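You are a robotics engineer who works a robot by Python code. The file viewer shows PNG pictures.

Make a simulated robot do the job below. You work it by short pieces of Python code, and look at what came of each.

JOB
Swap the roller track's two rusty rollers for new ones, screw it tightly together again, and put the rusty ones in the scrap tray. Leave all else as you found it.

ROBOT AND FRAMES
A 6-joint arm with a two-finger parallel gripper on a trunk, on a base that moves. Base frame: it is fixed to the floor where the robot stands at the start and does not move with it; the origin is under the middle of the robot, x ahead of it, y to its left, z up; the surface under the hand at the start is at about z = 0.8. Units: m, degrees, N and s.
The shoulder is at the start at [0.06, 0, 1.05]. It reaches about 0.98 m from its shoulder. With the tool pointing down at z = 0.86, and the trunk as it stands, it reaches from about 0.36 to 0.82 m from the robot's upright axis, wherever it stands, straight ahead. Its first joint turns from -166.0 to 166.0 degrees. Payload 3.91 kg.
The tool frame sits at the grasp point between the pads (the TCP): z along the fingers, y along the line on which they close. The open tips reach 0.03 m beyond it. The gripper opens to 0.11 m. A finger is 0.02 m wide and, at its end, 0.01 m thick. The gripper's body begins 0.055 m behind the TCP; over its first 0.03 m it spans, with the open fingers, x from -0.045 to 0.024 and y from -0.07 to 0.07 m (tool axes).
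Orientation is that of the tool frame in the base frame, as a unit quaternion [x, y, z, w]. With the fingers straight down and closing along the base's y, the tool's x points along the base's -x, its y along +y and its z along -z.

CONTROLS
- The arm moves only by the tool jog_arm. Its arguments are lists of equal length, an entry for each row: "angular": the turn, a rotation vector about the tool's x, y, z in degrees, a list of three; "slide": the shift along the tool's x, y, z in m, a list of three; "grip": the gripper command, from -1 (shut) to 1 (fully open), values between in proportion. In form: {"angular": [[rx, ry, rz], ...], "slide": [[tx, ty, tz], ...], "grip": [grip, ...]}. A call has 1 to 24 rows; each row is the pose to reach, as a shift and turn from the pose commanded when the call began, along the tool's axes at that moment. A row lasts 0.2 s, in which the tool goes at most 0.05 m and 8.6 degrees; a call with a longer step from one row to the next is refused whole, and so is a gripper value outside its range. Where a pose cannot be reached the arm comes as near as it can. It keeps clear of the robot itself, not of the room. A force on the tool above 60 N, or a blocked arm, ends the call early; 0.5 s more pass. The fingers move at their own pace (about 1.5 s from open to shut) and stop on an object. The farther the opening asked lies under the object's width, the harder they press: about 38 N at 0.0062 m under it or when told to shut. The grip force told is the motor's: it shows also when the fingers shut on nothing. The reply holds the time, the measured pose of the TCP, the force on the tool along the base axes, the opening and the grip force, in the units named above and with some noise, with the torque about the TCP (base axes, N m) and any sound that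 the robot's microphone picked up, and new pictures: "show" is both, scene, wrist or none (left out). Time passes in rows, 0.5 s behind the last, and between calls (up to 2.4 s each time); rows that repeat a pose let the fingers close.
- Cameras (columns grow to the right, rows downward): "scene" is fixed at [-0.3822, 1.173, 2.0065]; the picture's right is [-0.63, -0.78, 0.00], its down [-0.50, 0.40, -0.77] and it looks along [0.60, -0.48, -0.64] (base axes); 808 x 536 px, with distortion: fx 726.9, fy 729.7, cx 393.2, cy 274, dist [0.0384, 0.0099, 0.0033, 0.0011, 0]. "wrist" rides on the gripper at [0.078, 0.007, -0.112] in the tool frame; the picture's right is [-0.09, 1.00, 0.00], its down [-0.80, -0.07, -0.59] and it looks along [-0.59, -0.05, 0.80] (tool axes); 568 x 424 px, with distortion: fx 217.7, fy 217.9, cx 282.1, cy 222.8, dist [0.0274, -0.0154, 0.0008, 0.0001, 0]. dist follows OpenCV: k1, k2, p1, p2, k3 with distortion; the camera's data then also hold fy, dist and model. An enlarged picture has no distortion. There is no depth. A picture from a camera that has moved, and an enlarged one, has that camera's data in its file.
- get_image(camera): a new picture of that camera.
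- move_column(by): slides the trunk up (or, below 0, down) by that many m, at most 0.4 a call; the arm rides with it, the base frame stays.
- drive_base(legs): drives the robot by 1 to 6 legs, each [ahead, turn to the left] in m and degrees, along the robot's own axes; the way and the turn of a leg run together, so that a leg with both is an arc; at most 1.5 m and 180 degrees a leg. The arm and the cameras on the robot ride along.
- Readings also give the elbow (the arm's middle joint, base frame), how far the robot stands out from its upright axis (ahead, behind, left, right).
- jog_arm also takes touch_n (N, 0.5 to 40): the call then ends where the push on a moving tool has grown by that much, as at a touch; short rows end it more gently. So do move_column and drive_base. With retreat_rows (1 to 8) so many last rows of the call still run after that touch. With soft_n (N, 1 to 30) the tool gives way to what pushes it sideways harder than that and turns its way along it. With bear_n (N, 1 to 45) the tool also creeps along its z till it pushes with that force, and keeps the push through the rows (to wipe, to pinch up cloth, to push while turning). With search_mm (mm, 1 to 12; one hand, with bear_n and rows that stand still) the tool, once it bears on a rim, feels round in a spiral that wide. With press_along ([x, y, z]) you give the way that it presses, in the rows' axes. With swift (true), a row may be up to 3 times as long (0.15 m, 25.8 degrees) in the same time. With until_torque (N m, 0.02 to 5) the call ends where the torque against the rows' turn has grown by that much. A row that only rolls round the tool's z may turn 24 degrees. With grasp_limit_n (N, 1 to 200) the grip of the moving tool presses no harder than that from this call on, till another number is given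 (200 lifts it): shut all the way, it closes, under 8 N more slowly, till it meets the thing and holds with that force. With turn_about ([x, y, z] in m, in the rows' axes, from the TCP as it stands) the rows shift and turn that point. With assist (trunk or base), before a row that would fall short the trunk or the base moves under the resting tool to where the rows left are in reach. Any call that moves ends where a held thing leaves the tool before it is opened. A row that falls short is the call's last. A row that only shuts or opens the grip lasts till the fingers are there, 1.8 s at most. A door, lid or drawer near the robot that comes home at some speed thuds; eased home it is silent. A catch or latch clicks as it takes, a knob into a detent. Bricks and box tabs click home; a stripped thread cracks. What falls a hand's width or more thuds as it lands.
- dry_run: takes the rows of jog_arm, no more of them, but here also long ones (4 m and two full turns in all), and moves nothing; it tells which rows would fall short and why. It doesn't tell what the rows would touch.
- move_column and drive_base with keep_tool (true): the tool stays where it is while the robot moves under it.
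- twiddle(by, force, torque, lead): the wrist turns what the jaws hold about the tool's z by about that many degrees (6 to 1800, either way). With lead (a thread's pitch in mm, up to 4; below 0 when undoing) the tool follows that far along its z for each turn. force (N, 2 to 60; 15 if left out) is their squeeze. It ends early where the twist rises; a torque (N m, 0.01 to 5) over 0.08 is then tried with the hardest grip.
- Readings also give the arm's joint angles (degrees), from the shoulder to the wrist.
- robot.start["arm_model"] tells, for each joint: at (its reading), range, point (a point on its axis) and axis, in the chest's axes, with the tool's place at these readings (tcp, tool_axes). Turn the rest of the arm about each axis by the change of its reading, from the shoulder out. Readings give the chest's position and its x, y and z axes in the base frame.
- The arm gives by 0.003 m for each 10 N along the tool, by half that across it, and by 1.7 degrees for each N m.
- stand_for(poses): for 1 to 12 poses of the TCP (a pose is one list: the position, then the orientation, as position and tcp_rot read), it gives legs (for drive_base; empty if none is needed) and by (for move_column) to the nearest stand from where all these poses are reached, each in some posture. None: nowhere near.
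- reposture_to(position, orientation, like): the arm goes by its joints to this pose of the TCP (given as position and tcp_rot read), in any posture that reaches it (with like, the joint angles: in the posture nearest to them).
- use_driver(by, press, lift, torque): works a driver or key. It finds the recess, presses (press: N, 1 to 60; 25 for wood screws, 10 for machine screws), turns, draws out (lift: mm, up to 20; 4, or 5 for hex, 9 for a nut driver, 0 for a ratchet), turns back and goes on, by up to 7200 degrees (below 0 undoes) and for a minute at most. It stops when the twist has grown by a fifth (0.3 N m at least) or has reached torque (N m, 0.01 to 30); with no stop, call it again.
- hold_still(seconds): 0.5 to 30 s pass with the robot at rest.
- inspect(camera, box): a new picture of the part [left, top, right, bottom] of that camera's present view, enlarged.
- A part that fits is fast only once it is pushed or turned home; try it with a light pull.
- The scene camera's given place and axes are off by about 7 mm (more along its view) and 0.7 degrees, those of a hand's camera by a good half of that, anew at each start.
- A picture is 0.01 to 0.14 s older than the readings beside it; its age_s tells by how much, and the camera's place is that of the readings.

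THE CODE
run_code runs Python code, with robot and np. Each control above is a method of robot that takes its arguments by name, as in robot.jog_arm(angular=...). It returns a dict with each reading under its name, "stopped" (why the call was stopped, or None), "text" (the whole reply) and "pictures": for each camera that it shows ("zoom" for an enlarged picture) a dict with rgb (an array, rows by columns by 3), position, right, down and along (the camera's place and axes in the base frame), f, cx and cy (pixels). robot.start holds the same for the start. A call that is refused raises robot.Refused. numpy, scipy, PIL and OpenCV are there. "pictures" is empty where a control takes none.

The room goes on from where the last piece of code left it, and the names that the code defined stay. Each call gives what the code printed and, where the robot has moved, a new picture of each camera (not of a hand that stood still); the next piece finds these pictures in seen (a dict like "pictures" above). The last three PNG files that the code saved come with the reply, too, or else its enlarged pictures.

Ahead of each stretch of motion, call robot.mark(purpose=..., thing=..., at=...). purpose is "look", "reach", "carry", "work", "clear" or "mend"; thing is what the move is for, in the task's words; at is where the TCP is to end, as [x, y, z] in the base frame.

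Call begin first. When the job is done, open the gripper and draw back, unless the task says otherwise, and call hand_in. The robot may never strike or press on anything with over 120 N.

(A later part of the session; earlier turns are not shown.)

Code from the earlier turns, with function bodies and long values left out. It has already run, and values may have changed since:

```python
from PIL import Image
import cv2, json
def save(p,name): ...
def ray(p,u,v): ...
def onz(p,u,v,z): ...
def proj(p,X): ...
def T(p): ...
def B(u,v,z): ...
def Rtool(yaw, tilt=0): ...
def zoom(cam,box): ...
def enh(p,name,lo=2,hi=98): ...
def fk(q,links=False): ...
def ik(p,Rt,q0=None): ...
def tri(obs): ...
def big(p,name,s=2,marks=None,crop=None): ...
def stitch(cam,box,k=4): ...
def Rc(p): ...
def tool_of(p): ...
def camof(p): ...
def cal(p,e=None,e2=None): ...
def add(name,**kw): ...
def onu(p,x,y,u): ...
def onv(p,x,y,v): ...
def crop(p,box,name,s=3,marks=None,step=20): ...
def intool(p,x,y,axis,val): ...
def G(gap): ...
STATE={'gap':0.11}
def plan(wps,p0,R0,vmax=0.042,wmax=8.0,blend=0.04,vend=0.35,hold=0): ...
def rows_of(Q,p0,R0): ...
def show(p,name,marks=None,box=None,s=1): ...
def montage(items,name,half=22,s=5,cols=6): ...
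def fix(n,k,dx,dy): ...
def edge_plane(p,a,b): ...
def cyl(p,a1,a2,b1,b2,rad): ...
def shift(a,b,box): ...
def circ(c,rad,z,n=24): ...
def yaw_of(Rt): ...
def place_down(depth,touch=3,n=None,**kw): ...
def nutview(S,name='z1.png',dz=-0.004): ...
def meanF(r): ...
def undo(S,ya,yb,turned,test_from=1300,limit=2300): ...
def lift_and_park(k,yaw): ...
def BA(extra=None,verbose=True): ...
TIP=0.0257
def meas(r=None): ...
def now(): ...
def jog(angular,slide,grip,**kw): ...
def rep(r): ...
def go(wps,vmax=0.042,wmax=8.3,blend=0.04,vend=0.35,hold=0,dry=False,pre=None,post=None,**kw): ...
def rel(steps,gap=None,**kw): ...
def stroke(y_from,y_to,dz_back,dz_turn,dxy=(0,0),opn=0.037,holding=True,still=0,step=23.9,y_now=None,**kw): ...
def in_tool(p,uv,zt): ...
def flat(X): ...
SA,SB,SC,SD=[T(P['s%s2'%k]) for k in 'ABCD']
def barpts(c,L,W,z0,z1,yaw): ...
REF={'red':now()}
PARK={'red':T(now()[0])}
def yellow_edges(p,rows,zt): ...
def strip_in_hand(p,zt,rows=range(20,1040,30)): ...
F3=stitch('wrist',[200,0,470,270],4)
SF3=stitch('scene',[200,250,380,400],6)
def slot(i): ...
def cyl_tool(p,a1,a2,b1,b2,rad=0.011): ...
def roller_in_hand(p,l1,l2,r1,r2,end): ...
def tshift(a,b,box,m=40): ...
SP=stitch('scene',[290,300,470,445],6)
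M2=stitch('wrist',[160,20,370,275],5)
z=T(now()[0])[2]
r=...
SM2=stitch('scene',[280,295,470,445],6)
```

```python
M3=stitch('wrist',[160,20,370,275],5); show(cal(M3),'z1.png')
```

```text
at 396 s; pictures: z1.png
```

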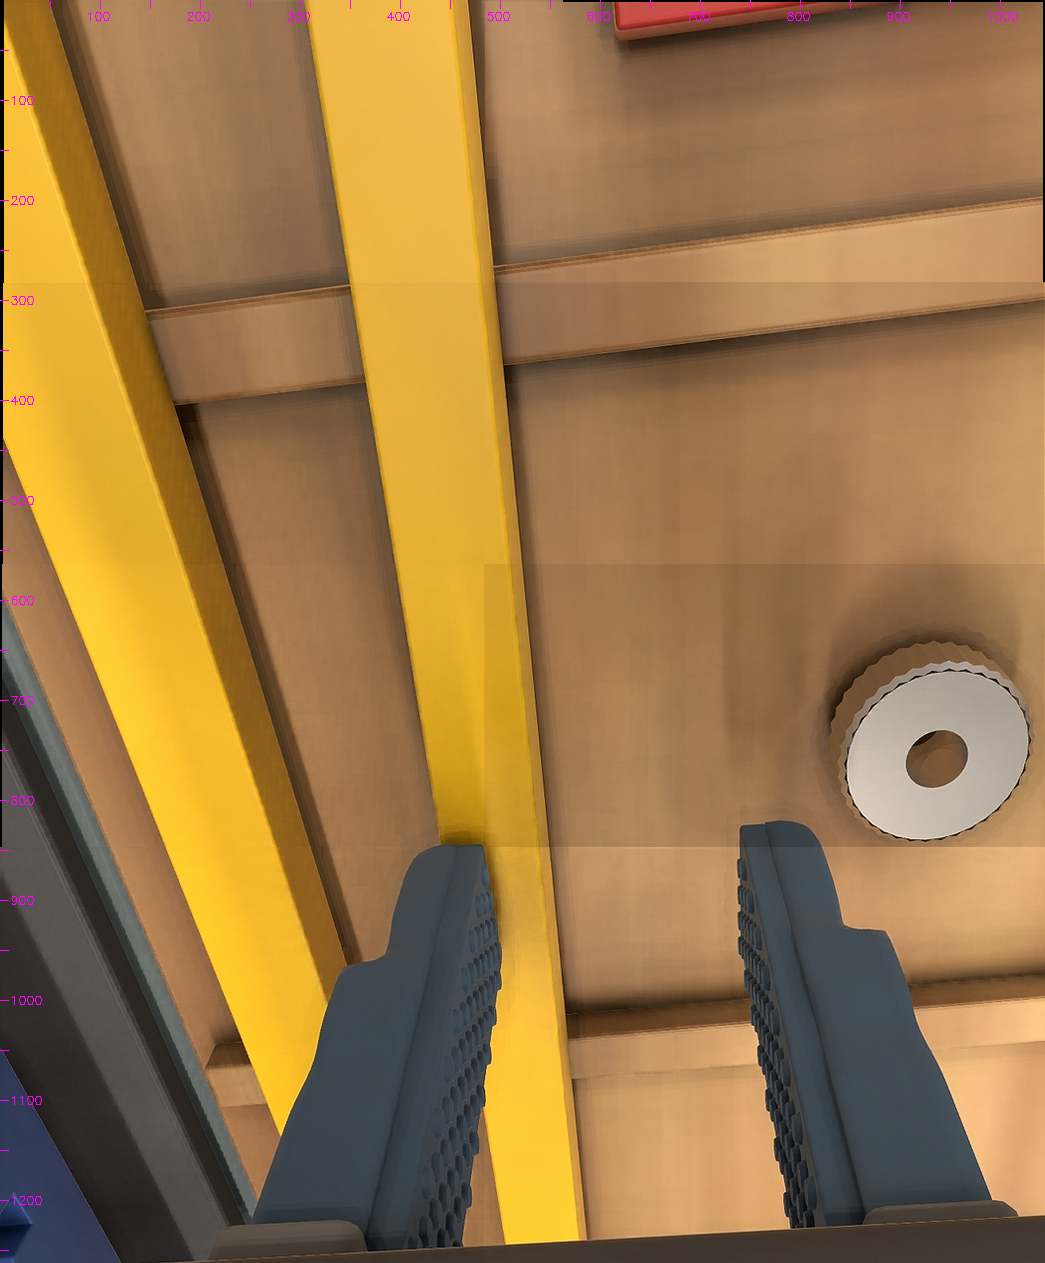

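```python
z=T(now()[0])[2]
for zt in (z-0.8337,):
    A=np.array([in_tool(M3,uv,zt)*1e3 for uv in [(309,2),(362,350),(436,800),(506,1243)]]); Bn=np.array([in_tool(M3,uv,zt)*1e3 for uv in [(455,2),(490,350),(536,800),(579,1238)]])
    print(zt,A,Bn); fa,fb=np.polyfit(A[:,0],A[:,1],1),np.polyfit(Bn[:,0],Bn[:,1],1); print(fa[1],fb[1],np.degrees([fa[0],fb[0]]))
print([in_tool(M3,uv,z-0.8317)*1e3 for uv in [(5,5),(180,600),(318,985)]])
```

```text
0.029130282245372507 [[ 96.1988 -21.2876  29.1303]
 [ 68.1957 -22.3228  29.1303]
 [ 14.9642 -23.5404  29.1303]
 [-74.5123 -26.1148  29.1303]] [[ 95.0928  -7.6808  29.1303]
 [ 67.0677  -8.4662  29.1303]
 [ 13.8471  -9.8558  29.1303]
 [-74.2675 -12.4839  29.1303]]
-24.04101479492623 -10.341338699054335 [1.5839 1.6211]
[array([ 98.596 , -50.4978,  31.1303]), array([ 43.462 , -51.0548,  31.1303]), array([-15.5476, -47.7917,  31.1303])]
at 396 s; pictures: none, as the robot has not moved
```

```python
p0,R0=now(); q=T(p0+R0@np.array([0,-0.0263,0])); p=T(p0)
robot.mark(purpose='mend',thing='far yellow strip',at=B(q[0],q[1],0.8594).tolist())
r=go([((p[0]+q[0])/2,(p[1]+q[1])/2,p[2]+0.003,88,0.028),(q[0],q[1],p[2]-0.0005,87.3,0.026)],vmax=0.01,blend=0.01,hold=1)
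M4=stitch('wrist',[200,20,370,275],5); show(cal(M4),'z1.png')
```

```text
t 396.8 uvz [0.6781 0.3367 0.8635] est [0.6779 0.3373 0.8627] yaw 87.1 tilt [0.1 0. ] F [-0.5  0.6 -0.1] M [0.03 0.   0.01] gap 0.0261 gf 0.1
at 397 s; pictures: scene, wrist, z1.png
```

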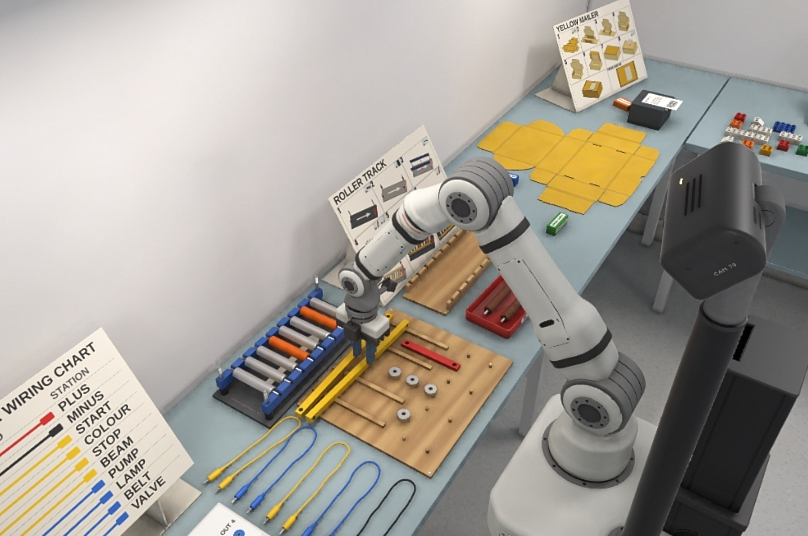

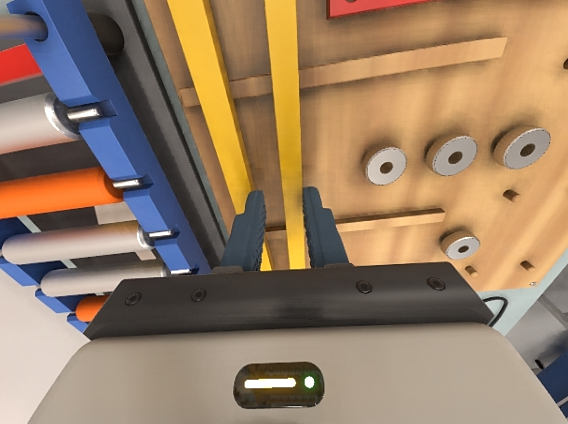

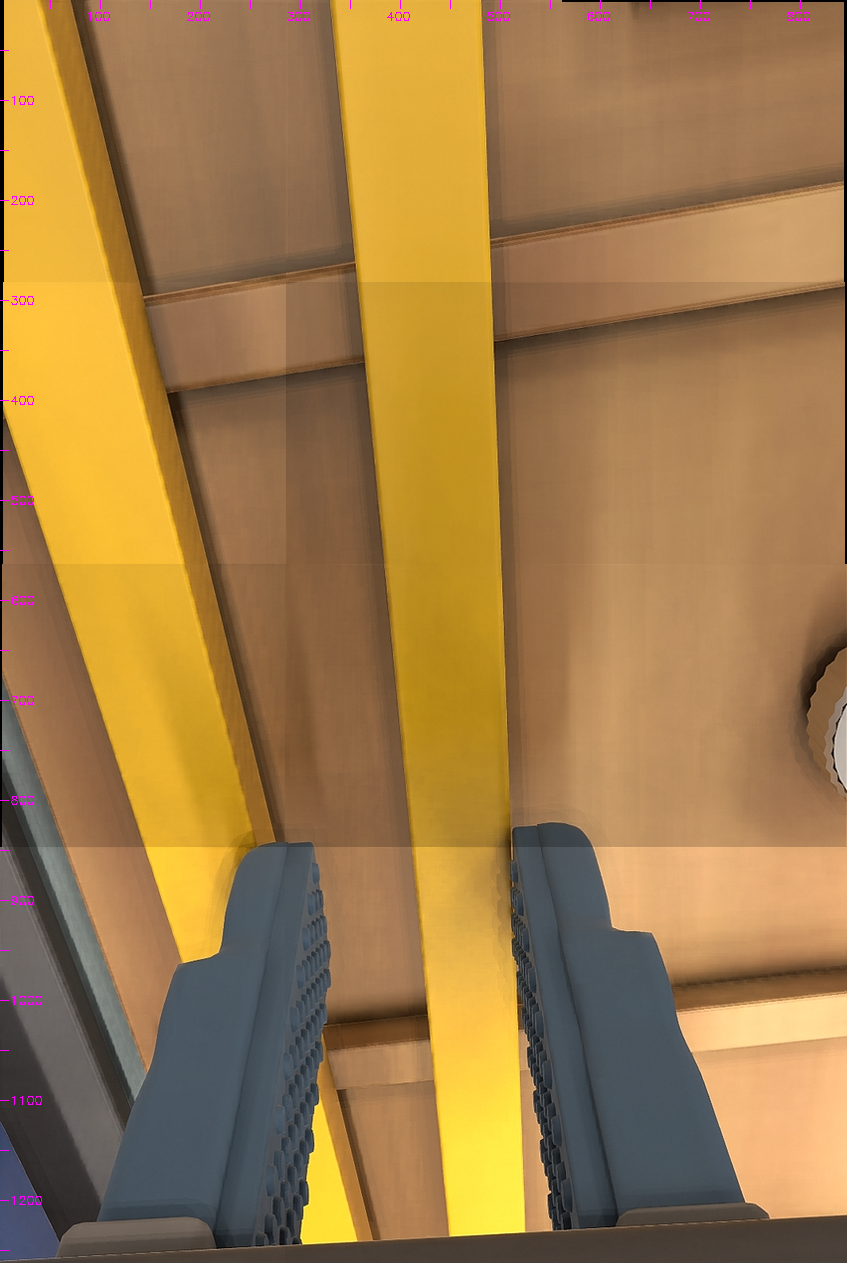

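```python
z=T(now()[0])[2]
A=np.array([in_tool(M4,uv,z-0.8337)*1e3 for uv in [(333,2),(364,350),(409,800),(449,1235)]]); Bn=np.array([in_tool(M4,uv,z-0.8337)*1e3 for uv in [(481,2),(493,350),(510,800),(525,1230)]])
fa,fb=np.polyfit(A[:,0],A[:,1],1),np.polyfit(Bn[:,0],Bn[:,1],1); print(fa[1],fb[1],np.degrees([fa[0],fb[0]]))
print([in_tool(M4,uv,z-0.8317)*1e3 for uv in [(35,2),(180,500),(253,830)]]); print(in_tool(M4,(513,828),TIP)*1e3,in_tool(M4,(312,843),TIP)*1e3)
SM3=stitch('scene',[280,295,470,445],6); print(tshift(SM2,SM3,(150,700,230,770),20),tshift(SM2,SM3,(735,145,785,205),20))
```

```text
-0.1364715122824739 13.76720520099258 [-0.2812 -0.3291]
[array([ 97.0129, -28.7894,  31.0318]), array([ 52.8145, -24.0189,  31.0318]), array([  9.3001, -22.554 ,  31.0318])]
[ 9.3438 13.8388 25.7   ] [  9.3094 -13.7413  25.7   ]
(-3, -2, 0.99) (-5, -2, 0.99)
at 397 s; pictures: 775_zoom.png, 776_zoom.png, 777_zoom.png
```

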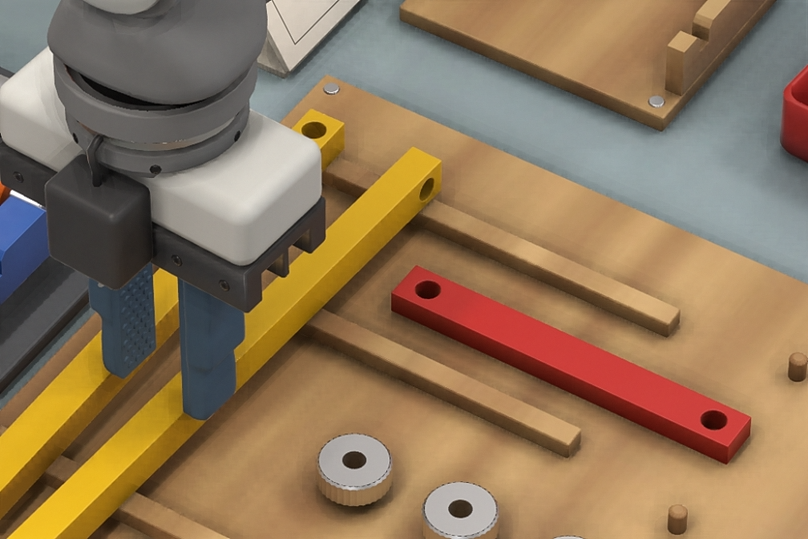

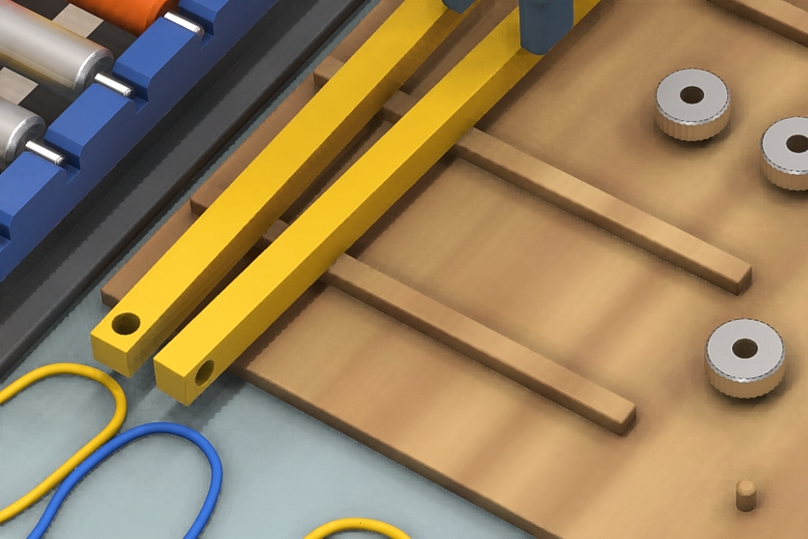

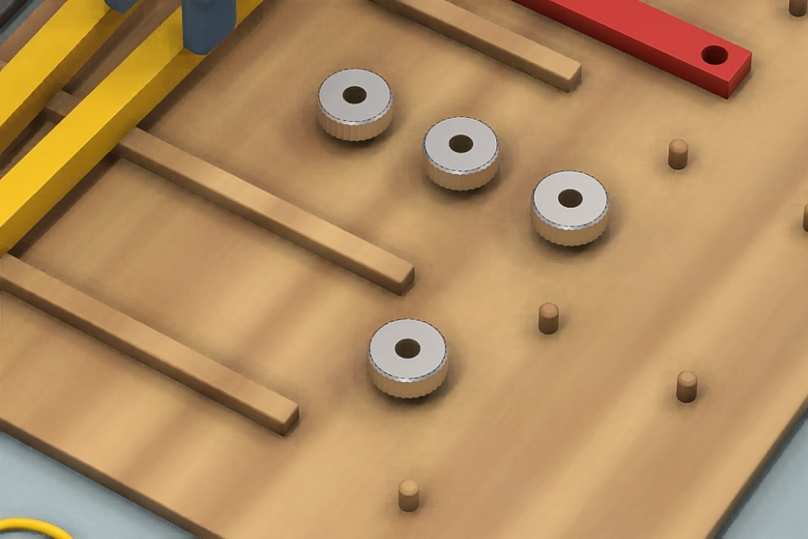

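```python
TIPC=0.0287
robot.mark(purpose='mend',thing='far yellow strip',at=B(0.661,0.338,0.858).tolist())
p0,R0=now(); e=T(R0@np.array([0,1.,0]))*1e-3   # tool y (toward the robot), per mm
r=rel([(*(e*0.7)[:2],0.0012),(*(e*0.3)[:2],0.0028),(*(e*-1.6)[:2],0.003),(*(e*-2.9)[:2],0.0025),(*(e*-2.9)[:2],0.001),(*(e*-2.9)[:2],-0.0005),(*(e*-2.9)[:2],-0.0015),(*(e*-2.9)[:2],-0.0025),(*(e*-2.9)[:2],-0.0035),(*(e*-2.9)[:2],-0.0045)],touch_n=2.5)
M5=stitch('wrist',[200,20,370,275],5); crop(cal(M5),[200,700,700,1100],'z1.png',2)
```

```text
t 398.8 uvz [0.6807 0.338  0.8618] est [0.6807 0.338  0.8618] yaw 87.2 tilt [0.1 0. ] F [-0.5  1.   1. ] M [-0.01  0.03  0.01] gap 0.0261 gf 0.1 STOP stopped in row 8: the force on the tool changed by as much as was aske
at 399 s; pictures: scene, wrist, z1.png
```

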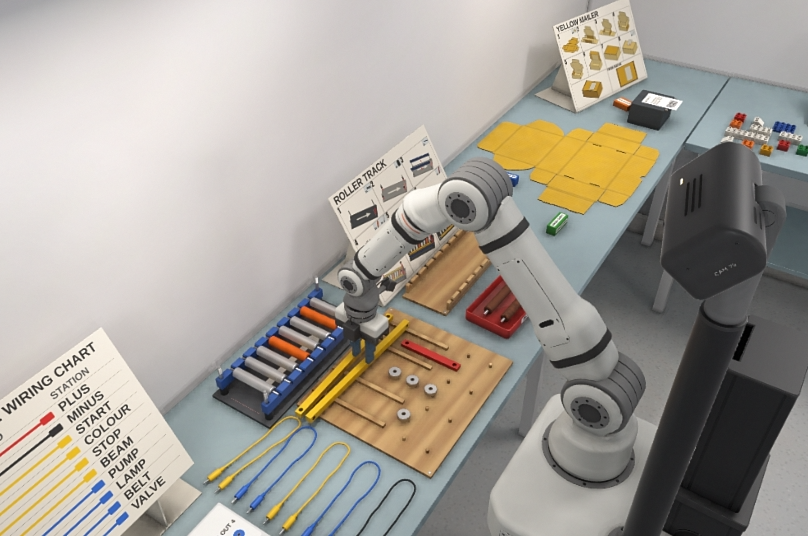

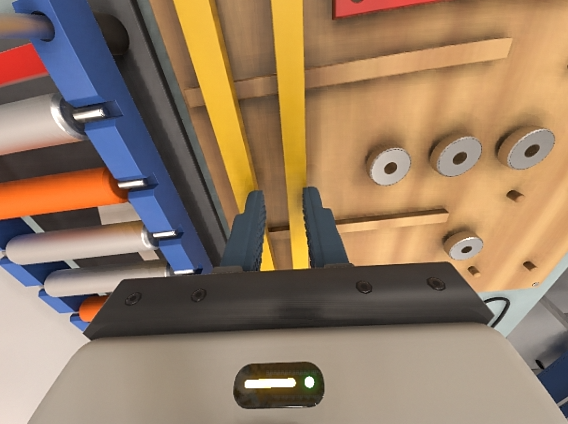

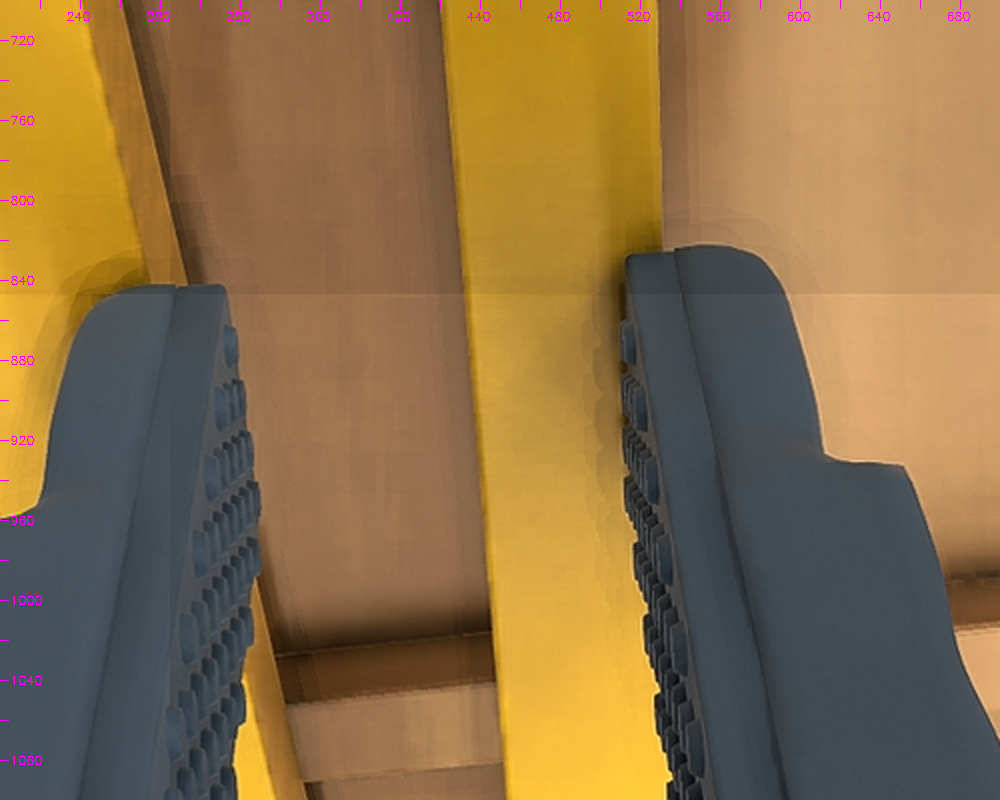

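```python
x0=3.0; steps=[(0,0,-0.0012)]
for th,pl in zip((7,14,21,28,35,42,49,56),(1.3,1.3,1.2,1.1,1.0,0.9,0.8,0.7)):
    a=np.radians(th); dx=x0*np.cos(a)-16*np.sin(a)-x0; dz=x0*np.sin(a)+16*np.cos(a)-16-pl
    steps.append((*(e*-dx)[:2],dz*1e-3))
steps+=[(*(e*17.5)[:2],-0.0058),(*(e*21)[:2],-0.0055)]
r=rel(steps)
SM4=stitch('scene',[280,295,470,445],6); show(SM4,'z1.png')
```

```text
t 401.3 uvz [0.6598 0.3393 0.8562] est [0.6597 0.3391 0.8563] yaw 87.1 tilt [ 0.1 -0.1] F [-0.6  0.7 -0.6] M [-0.   -0.01 -0.02] gap 0.0261 gf 0.1
at 401 s; pictures: scene, wrist, z1.png
```

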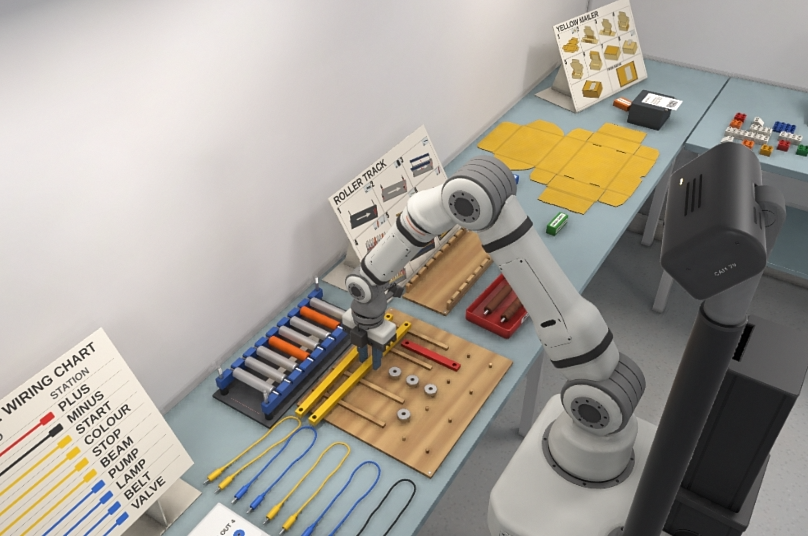

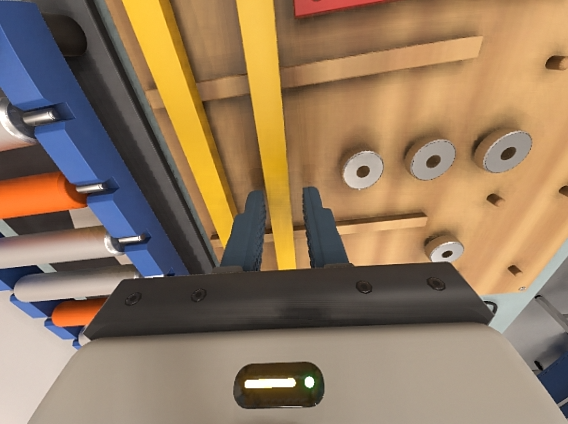

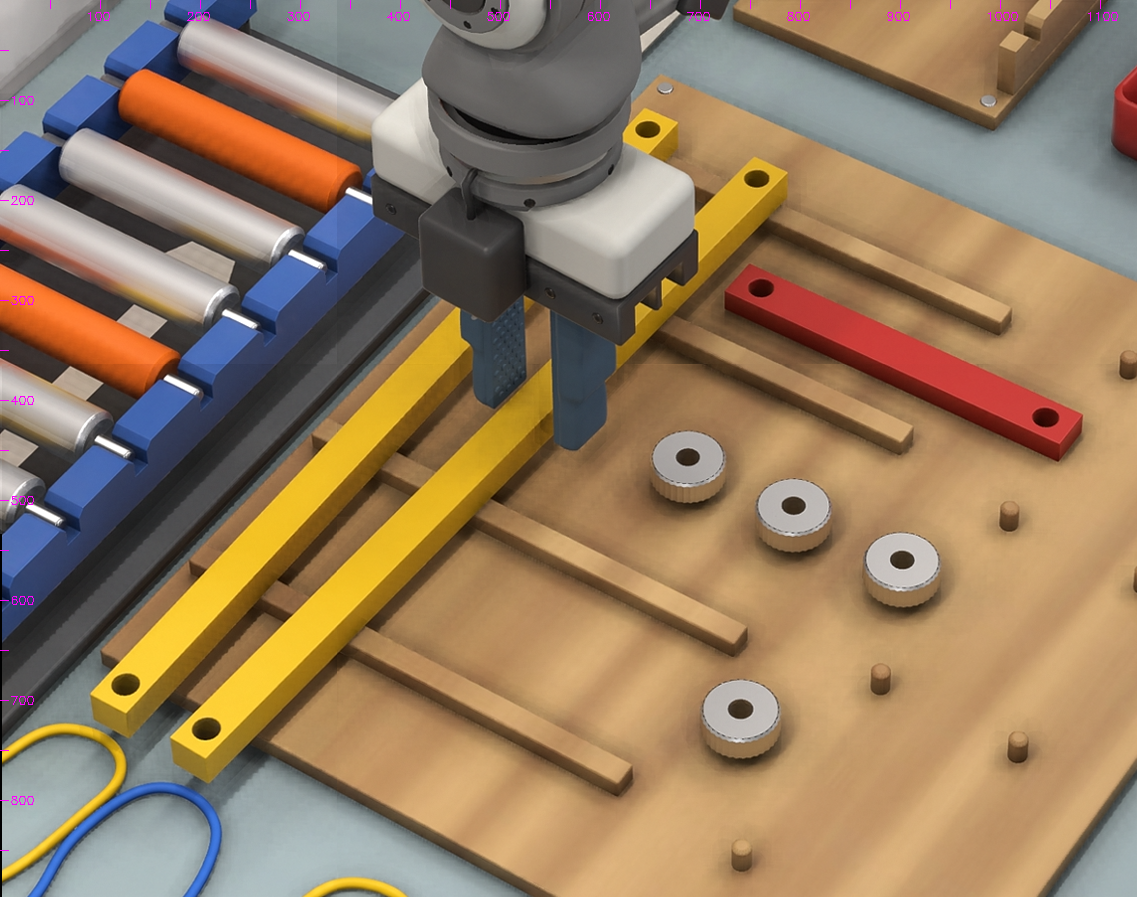

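```python
def G(gap): return float(round(np.clip(gap/0.055-1,-1,1),4))
def hole_center(p,uv,half=22):
    x,y=int(uv[0]),int(uv[1]); c=p['rgb'][y-half:y+half+1,x-half:x+half+1].astype(float); g=c[...,0]
    ring=np.median(g[g>np.percentile(g,60)]); m=(g<0.68*ring).astype('uint8')
    n,lab,st,ce=cv2.connectedComponentsWithStats(m); k=lab[half,half]
    cs,_=cv2.findContours((lab==k).astype('uint8'),cv2.RETR_EXTERNAL,cv2.CHAIN_APPROX_NONE); el=cv2.fitEllipse(cs[0])
    return np.array(el[0])+[x-half,y-half],np.round(el[1],1)
cM=cal(SM4); hs=[hole_center(SM4,uv) for uv in [(756,178),(206,728)]]; print(hs)
hf=[T(onz(cM,*h[0],0.8317)) for h in hs]; FM=(hf[0]+hf[1])/2; d=hf[1]-hf[0]; FY=90+np.degrees(np.arctan2(-d[0],d[1])); print(FM,FY,np.linalg.norm(d))
old=[T(onz(cal(SP),*hole_center(SP,uv)[0],0.8317)) for uv in [(685,138),(164,702)]]; print('before',(old[0]+old[1])/2,PARK['far'])
hn=[T(onz(cM,*hole_center(SM4,uv)[0],0.8317)) for uv in [(647,129),(125,684)]]; print('near strip',(hn[0]+hn[1])/2,PARK['near'])
M6=stitch('wrist',[200,0,370,270],4); show(M6,'z1.png')
```

```text
[(array([756.3246, 178.3502]), array([16.7, 24.2])), (array([206. , 728.5]), array([21.3, 28.4]))]
[0.6644 0.3606 0.8317] 88.01928014811986 0.3294202690049574
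before [0.6647 0.3581 0.8317] [0.6636 0.3575 0.8482]
near strip [0.7074 0.3605 0.8317] [0.7062 0.3606 0.8484]
at 401 s; pictures: z1.png
```

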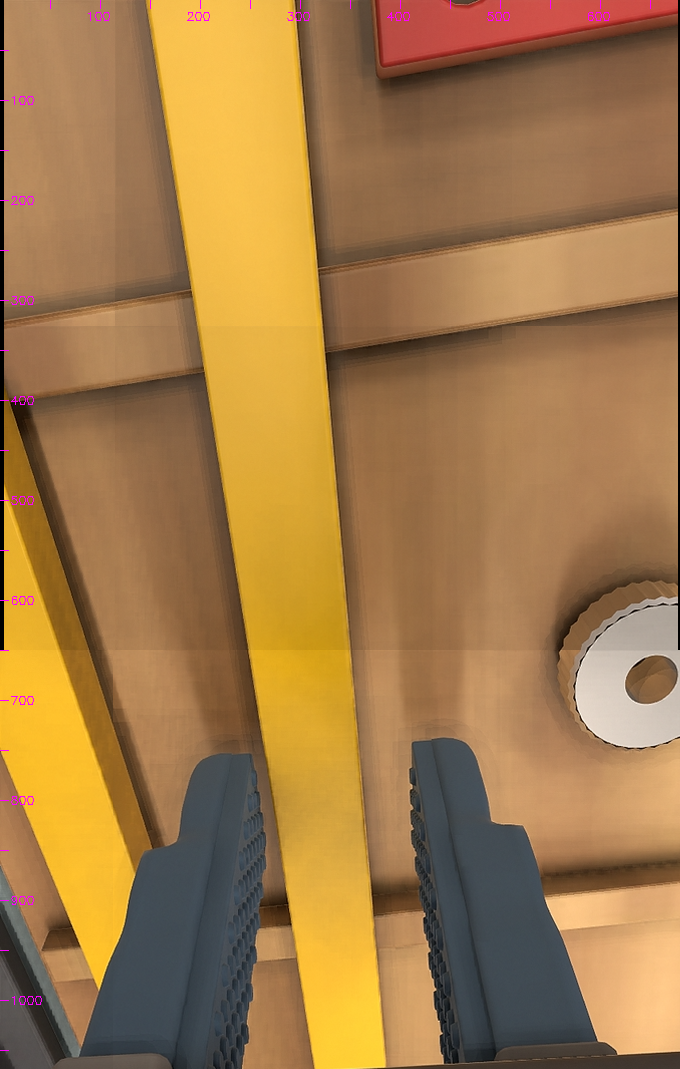

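```python
print(strip_in_hand(M6,T(now()[0])[2]-0.8317,range(20,700,30)))
robot.mark(purpose='mend',thing='far yellow strip',at=B(0.6637,0.3602,0.8478).tolist())
p=T(now()[0])
r=go([(0.6632,0.347,p[2],87.8,0.026),(0.6637,0.3602,0.8478,88.0,0.026)],vmax=0.012,blend=0.006,hold=1,post=0.0)
robot.mark(purpose='carry',thing='far yellow strip',at=B(*T(REF['far'][0])).tolist())
r=rel([(0,0,0.004),(0,0,0.011),(0,0,0.02)])
M7=stitch('wrist',[200,0,370,270],4); print(strip_in_hand(M7,0.0161,range(20,700,30))); show(M7,'z1.png')
SM5=stitch('scene',[280,295,470,445],6); show(SM5,'z2.png')
```

```text
edges y at x=0 -11.226882261116316 4.93236287484831 width 16.15924513596463 angles [-0.9276 -1.0169]
(np.float64(-0.0031472596931340032), np.float64(-0.9722207087540775))
t 402.7 uvz [0.6616 0.3613 0.8485] est [0.663  0.3606 0.8481] yaw 88.1 tilt [ 0.1 -0. ] F [-0.1  0.3 -0. ] M [-0.   -0.01  0.  ] gap 0.015 gf 37.7
t 403.8 uvz [0.6628 0.3602 0.8693] est [0.6629 0.3604 0.8685] yaw 88.1 tilt [0.1 0. ] F [-0.2  0.8 -0.5] M [-0.03 -0.01 -0.01] gap 0.015 gf 37.6
edges y at x=0 -28.121471658062056 -11.330955994180858 width 16.790515663881198 angles [14.6165 14.2429]
(np.float64(-0.019726213826121455), np.float64(14.42969678848917))
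at 404 s; pictures: scene, wrist, z1.png, z2.png
```

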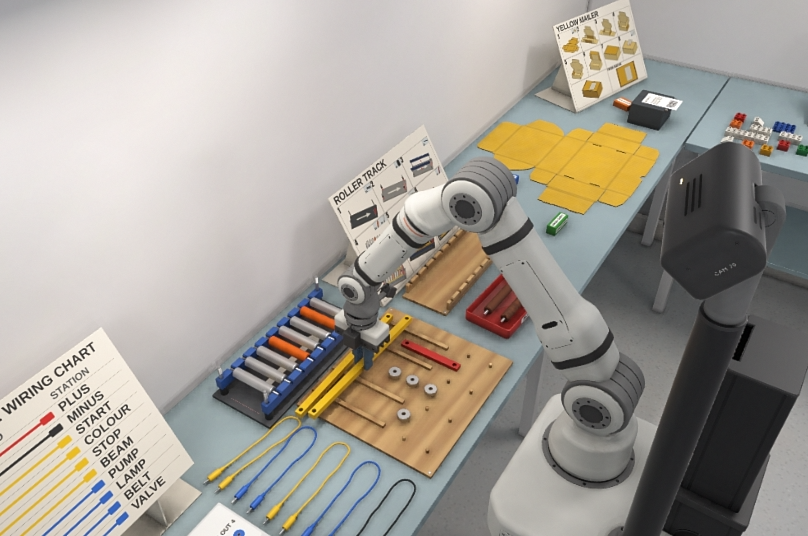

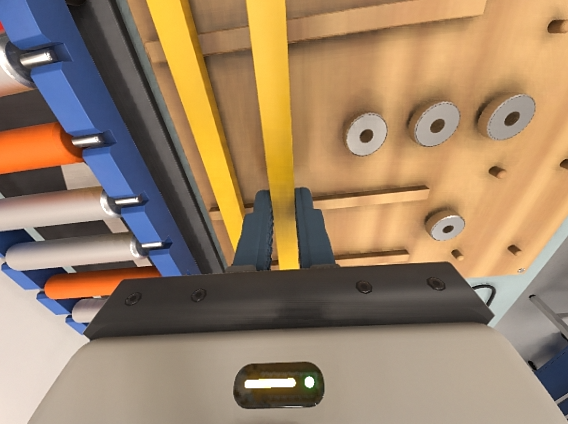

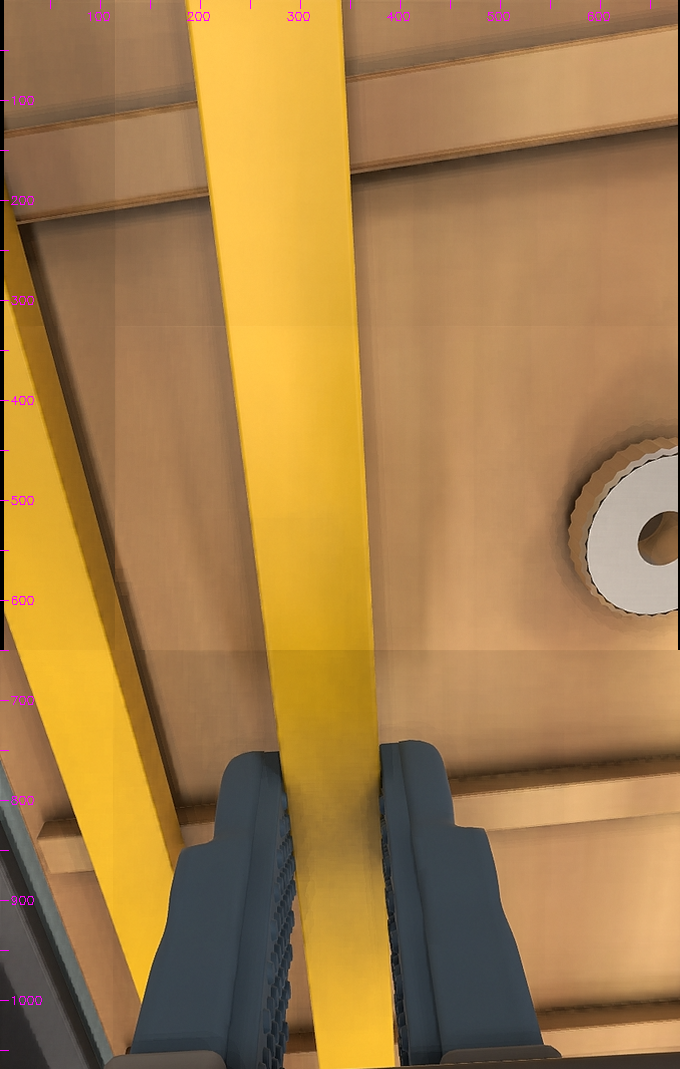

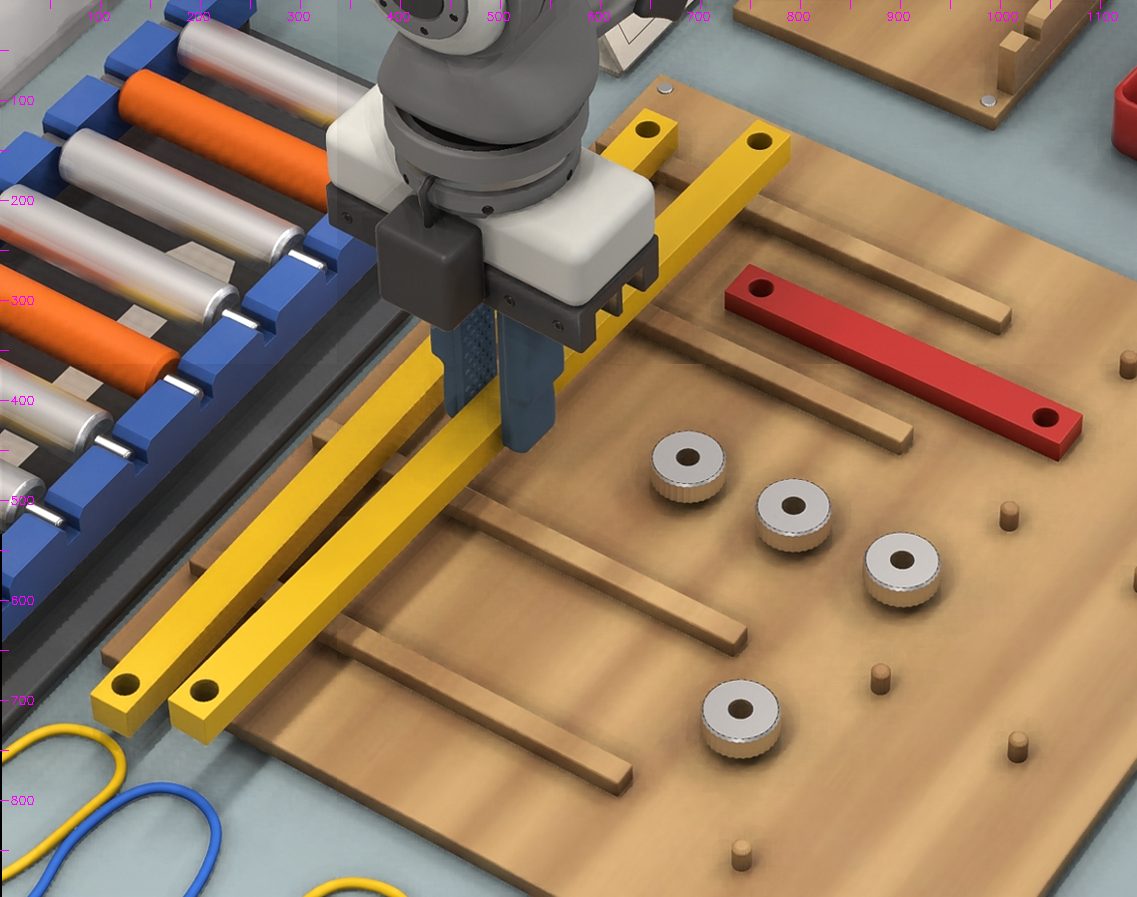

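```python
q=T(REF['far'][0]); p=T(now()[0])
r=go([(p[0],p[1],0.95,88.5,0.0),(q[0]-0.0005,q[1],0.95,90.45,0.0),(q[0]-0.0005,q[1],0.9358,90.45,0.0)],blend=[0.03,0.012],vend=0.25,vmax=0.024,hold=1)
F6=stitch('wrist',[200,0,470,270],4); SF6=stitch('scene',[200,250,380,400],6)
print('wrist',tshift(F3,F6,(480,560,800,680)),tshift(F3,F6,(700,700,900,820)),tshift(F3,F6,(480,150,720,280)))
print('scene',tshift(SF3,SF6,(55,610,130,690),20),tshift(SF3,SF6,(660,95,730,150),20))
Image.fromarray(np.vstack([np.hstack([crop(s_,[40,600,190,740],None,3),crop(s_,[620,80,770,220],None,3)]) for s_ in (SF6,SF3)])).save('z1.png')
Image.fromarray(np.hstack([crop(F6,[0,0,1050,1060],None,.7,step=50),crop(F3,[0,0,1050,1060],None,.7,step=50)])).save('z2.png')
```

```text
t 407.2 uvz [0.886  0.3988 0.9351] est [0.8857 0.3993 0.9353] yaw 90.2 tilt [-0.2  0.1] F [-0.6 -0.9 -0.5] M [ 0.02 -0.02 -0.01] gap 0.015 gf 38.0
wrist (-3, 7, 1.0) (-5, 2, 0.75) (-6, 7, 0.96)
scene (3, -2, 1.0) (6, -3, 0.98)
at 407 s; pictures: scene, wrist, z1.png, z2.png
```

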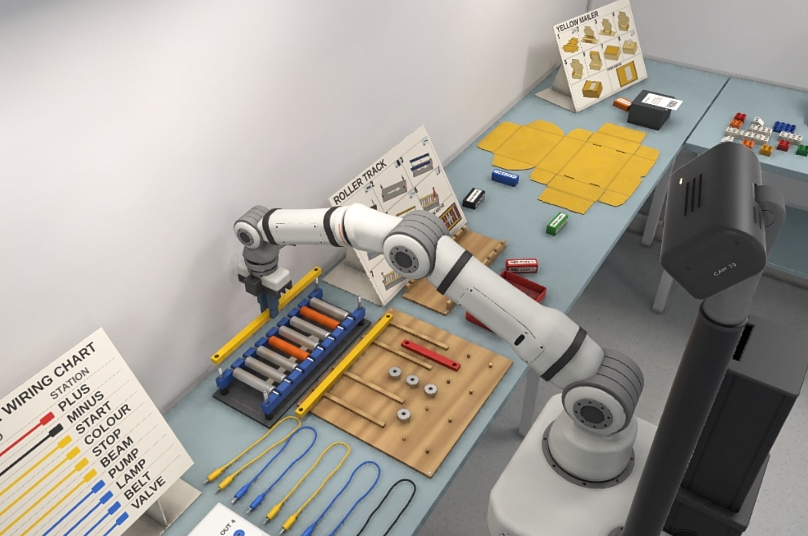

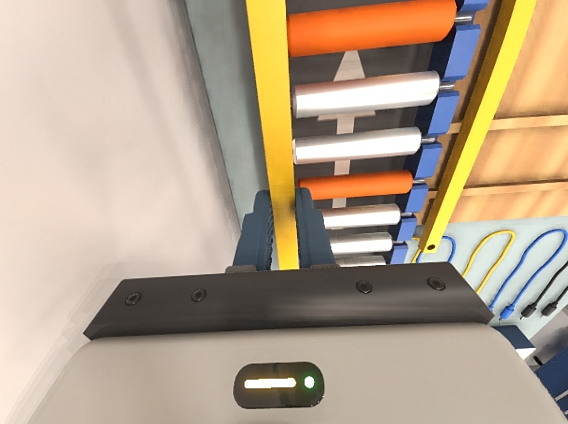

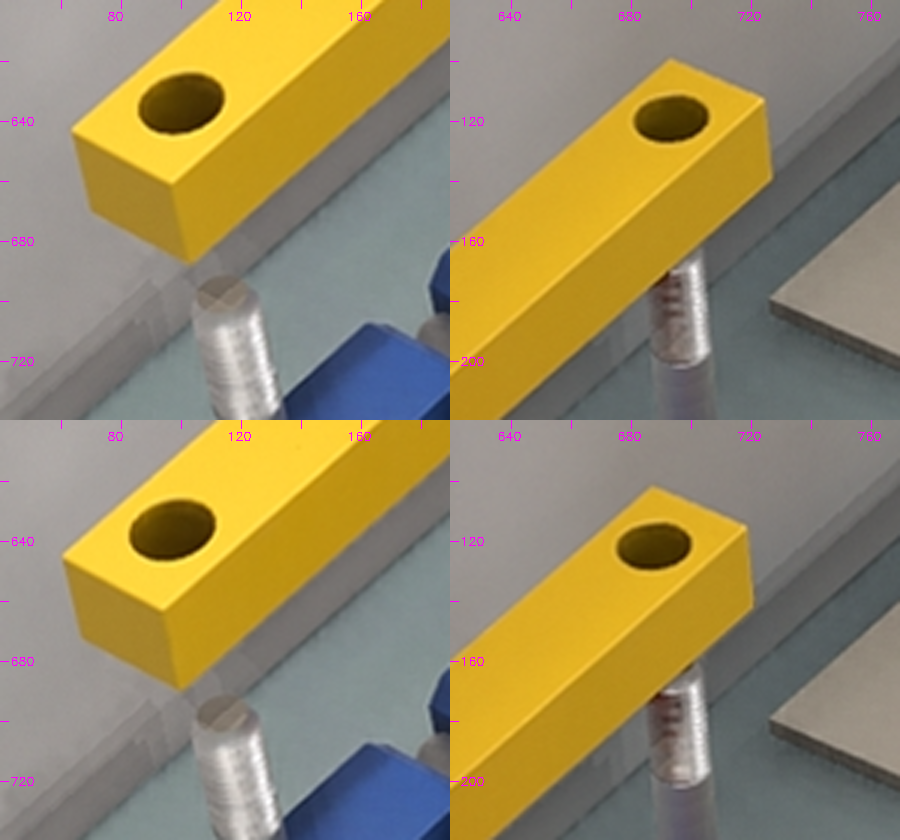

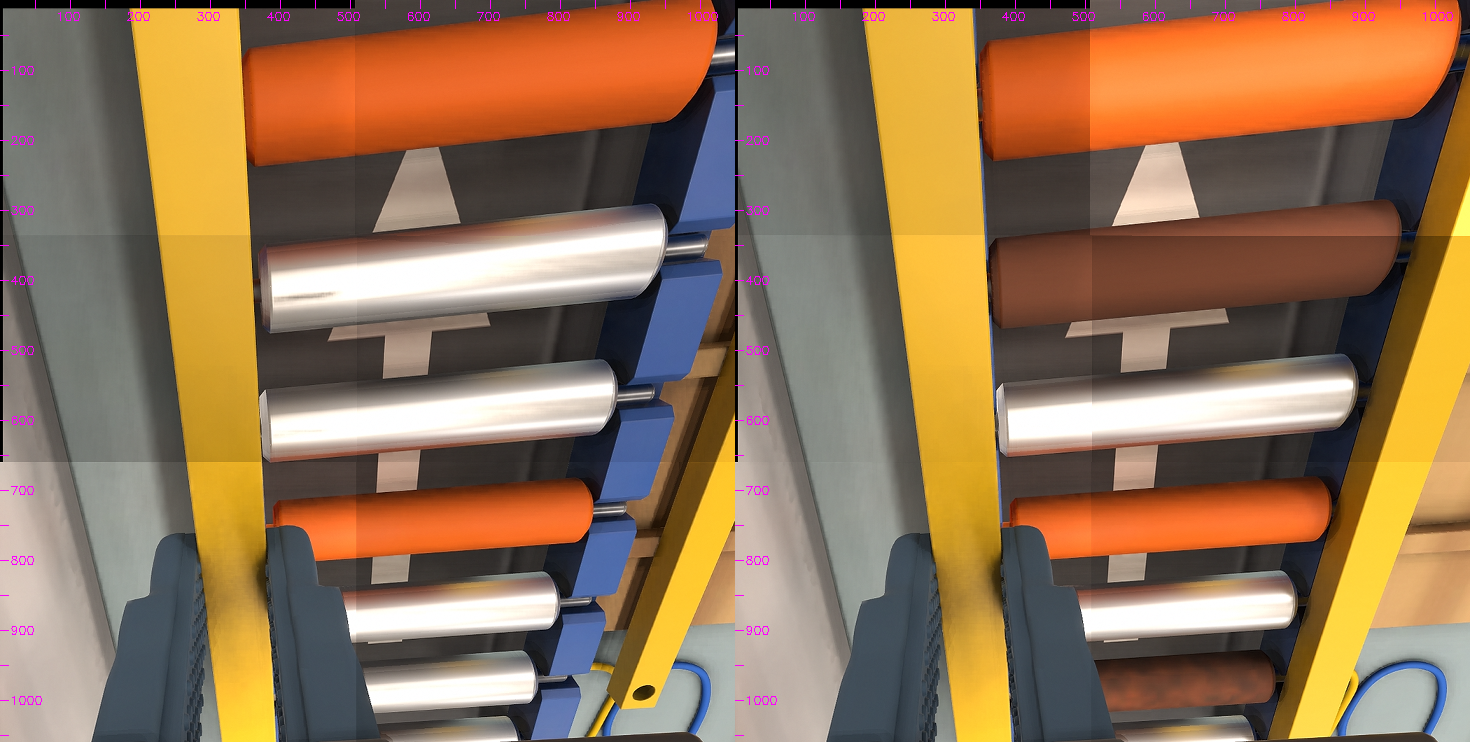

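```python
def holes_off(p,uvs,studs,z):
    c=cal(p); out=[]
    for uv,S in zip(uvs,studs):
        h=hole_center(p,uv)[0]; out.append((T(onz(c,*h,z))-S)[:2]*1e3)
    return np.array(out)
print('ref',holes_off(SF3,[(97,636),(688,122)],[SA,SC],0.920)); print('now',holes_off(SF6,[(100,634),(693,119)],[SA,SC],0.9195))
r=rel([(0.0009,0.0014,-0.001,0.25),(0.0009,0.0014,-0.003,0.25)])
SF7=stitch('scene',[200,250,380,400],6); print('now',holes_off(SF7,[(98,641),(689,126)],[SA,SC],0.9165))
```

```text
ref [[ 1.9848 -0.4735]
 [ 1.0274  0.4045]]
now [[ 2.2506 -2.1344]
 [ 0.5229 -2.4598]]
t 408.0 uvz [0.8878 0.401  0.9317] est [0.887  0.4008 0.9321] yaw 90.7 tilt [-0.2  0.1] F [-0.  -0.7 -0.4] M [0.02 0.02 0.04] gap 0.015 gf 37.5
now [[ 1.8551  0.1892]
 [ 2.9754 -0.0162]]
at 408 s; pictures: scene, wrist, 833_zoom.png, 834_zoom.png, 835_zoom.png
```

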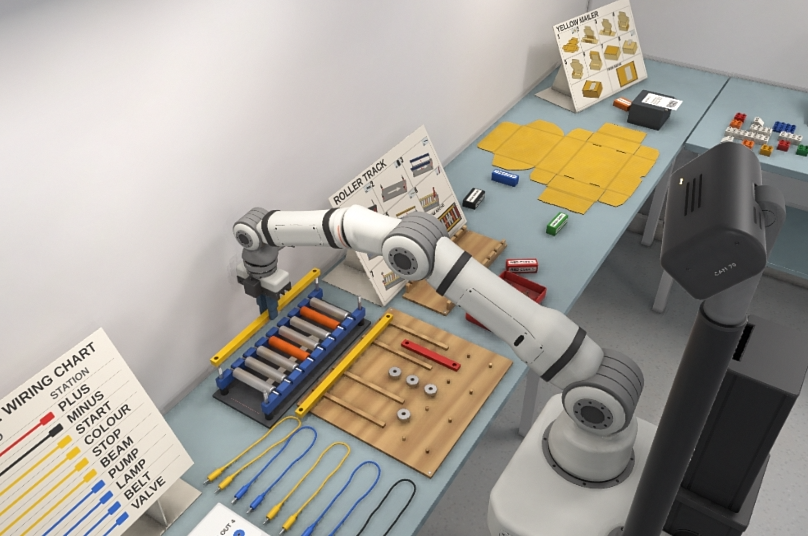

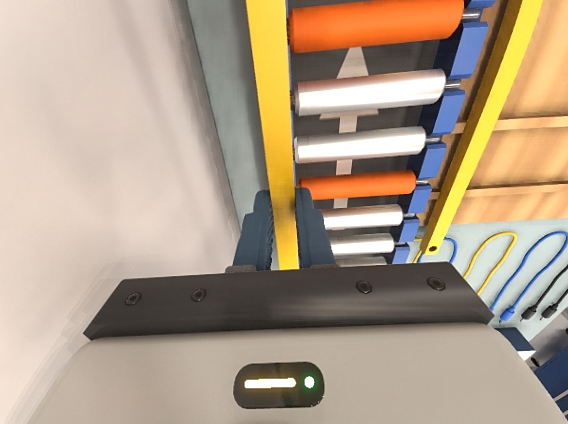

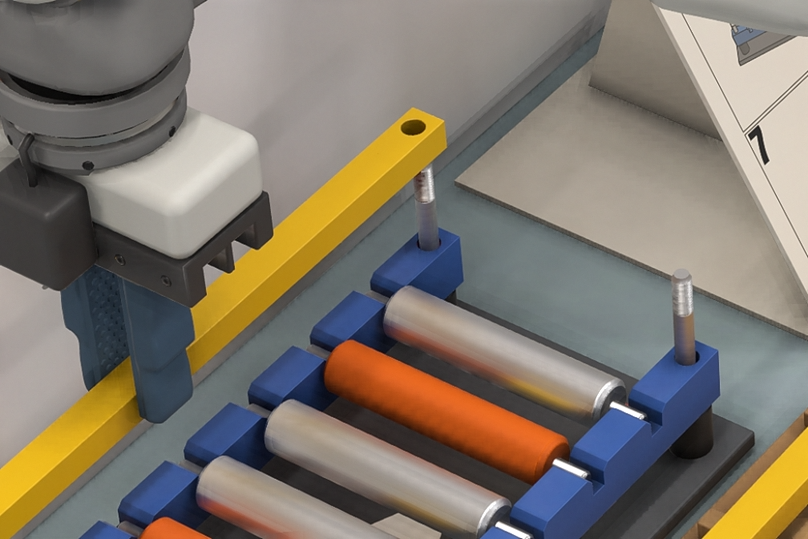

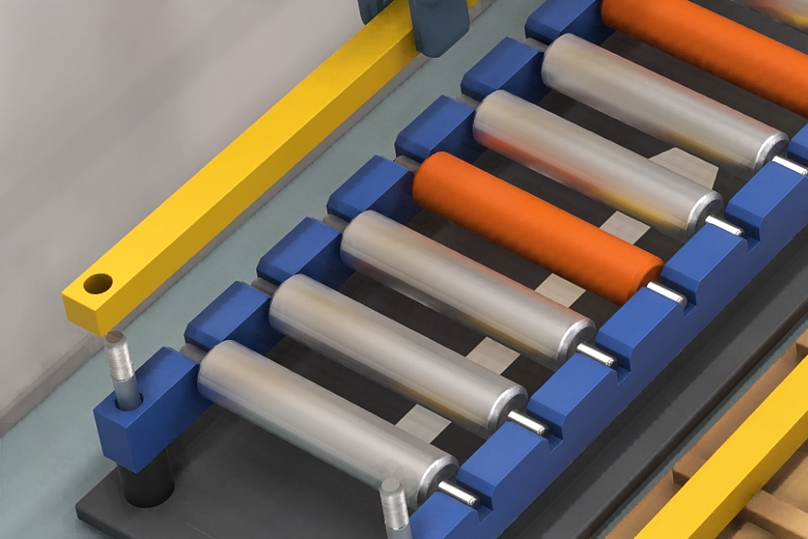

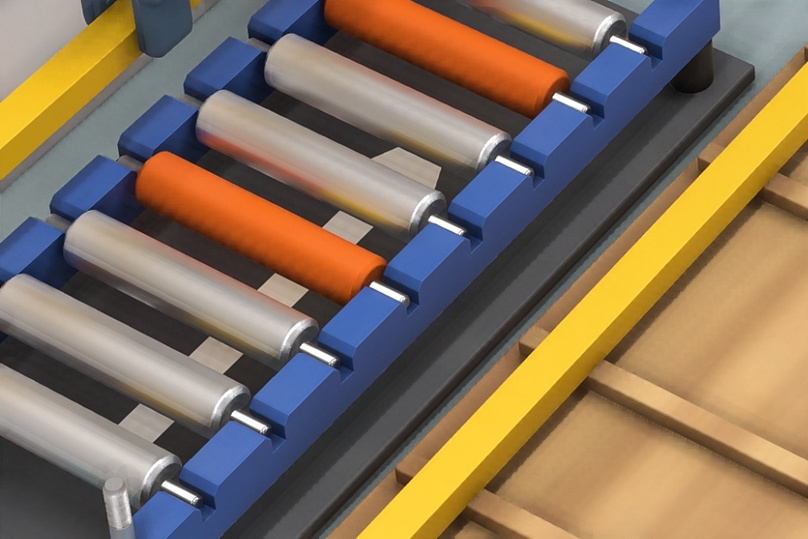

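```python
c=(-0.0022,-0.0001)
r=rel([(*c,0,-0.15),(*c,-0.001,-0.15)]+[(*c,-z,-0.15) for z in (0.003,0.006,0.009,0.012,0.015,0.019,0.024,0.029,0.034,0.038,0.041,0.043,0.045,0.047)],touch_n=6)
SF8=stitch('scene',[200,250,380,400],6); show(SF8,'z1.png')
```

```text
t 412.1 uvz [0.8861 0.4006 0.8893] est [0.8861 0.4006 0.8893] yaw 90.7 tilt [ 0. -0.] F [-0.7  0.4  0.9] M [ 0.04 -0.    0.  ] gap 0.015 gf 38.1 STOP stopped in row 16: the force on the tool changed by as much as was ask
at 412 s; pictures: scene, wrist, z1.png
```

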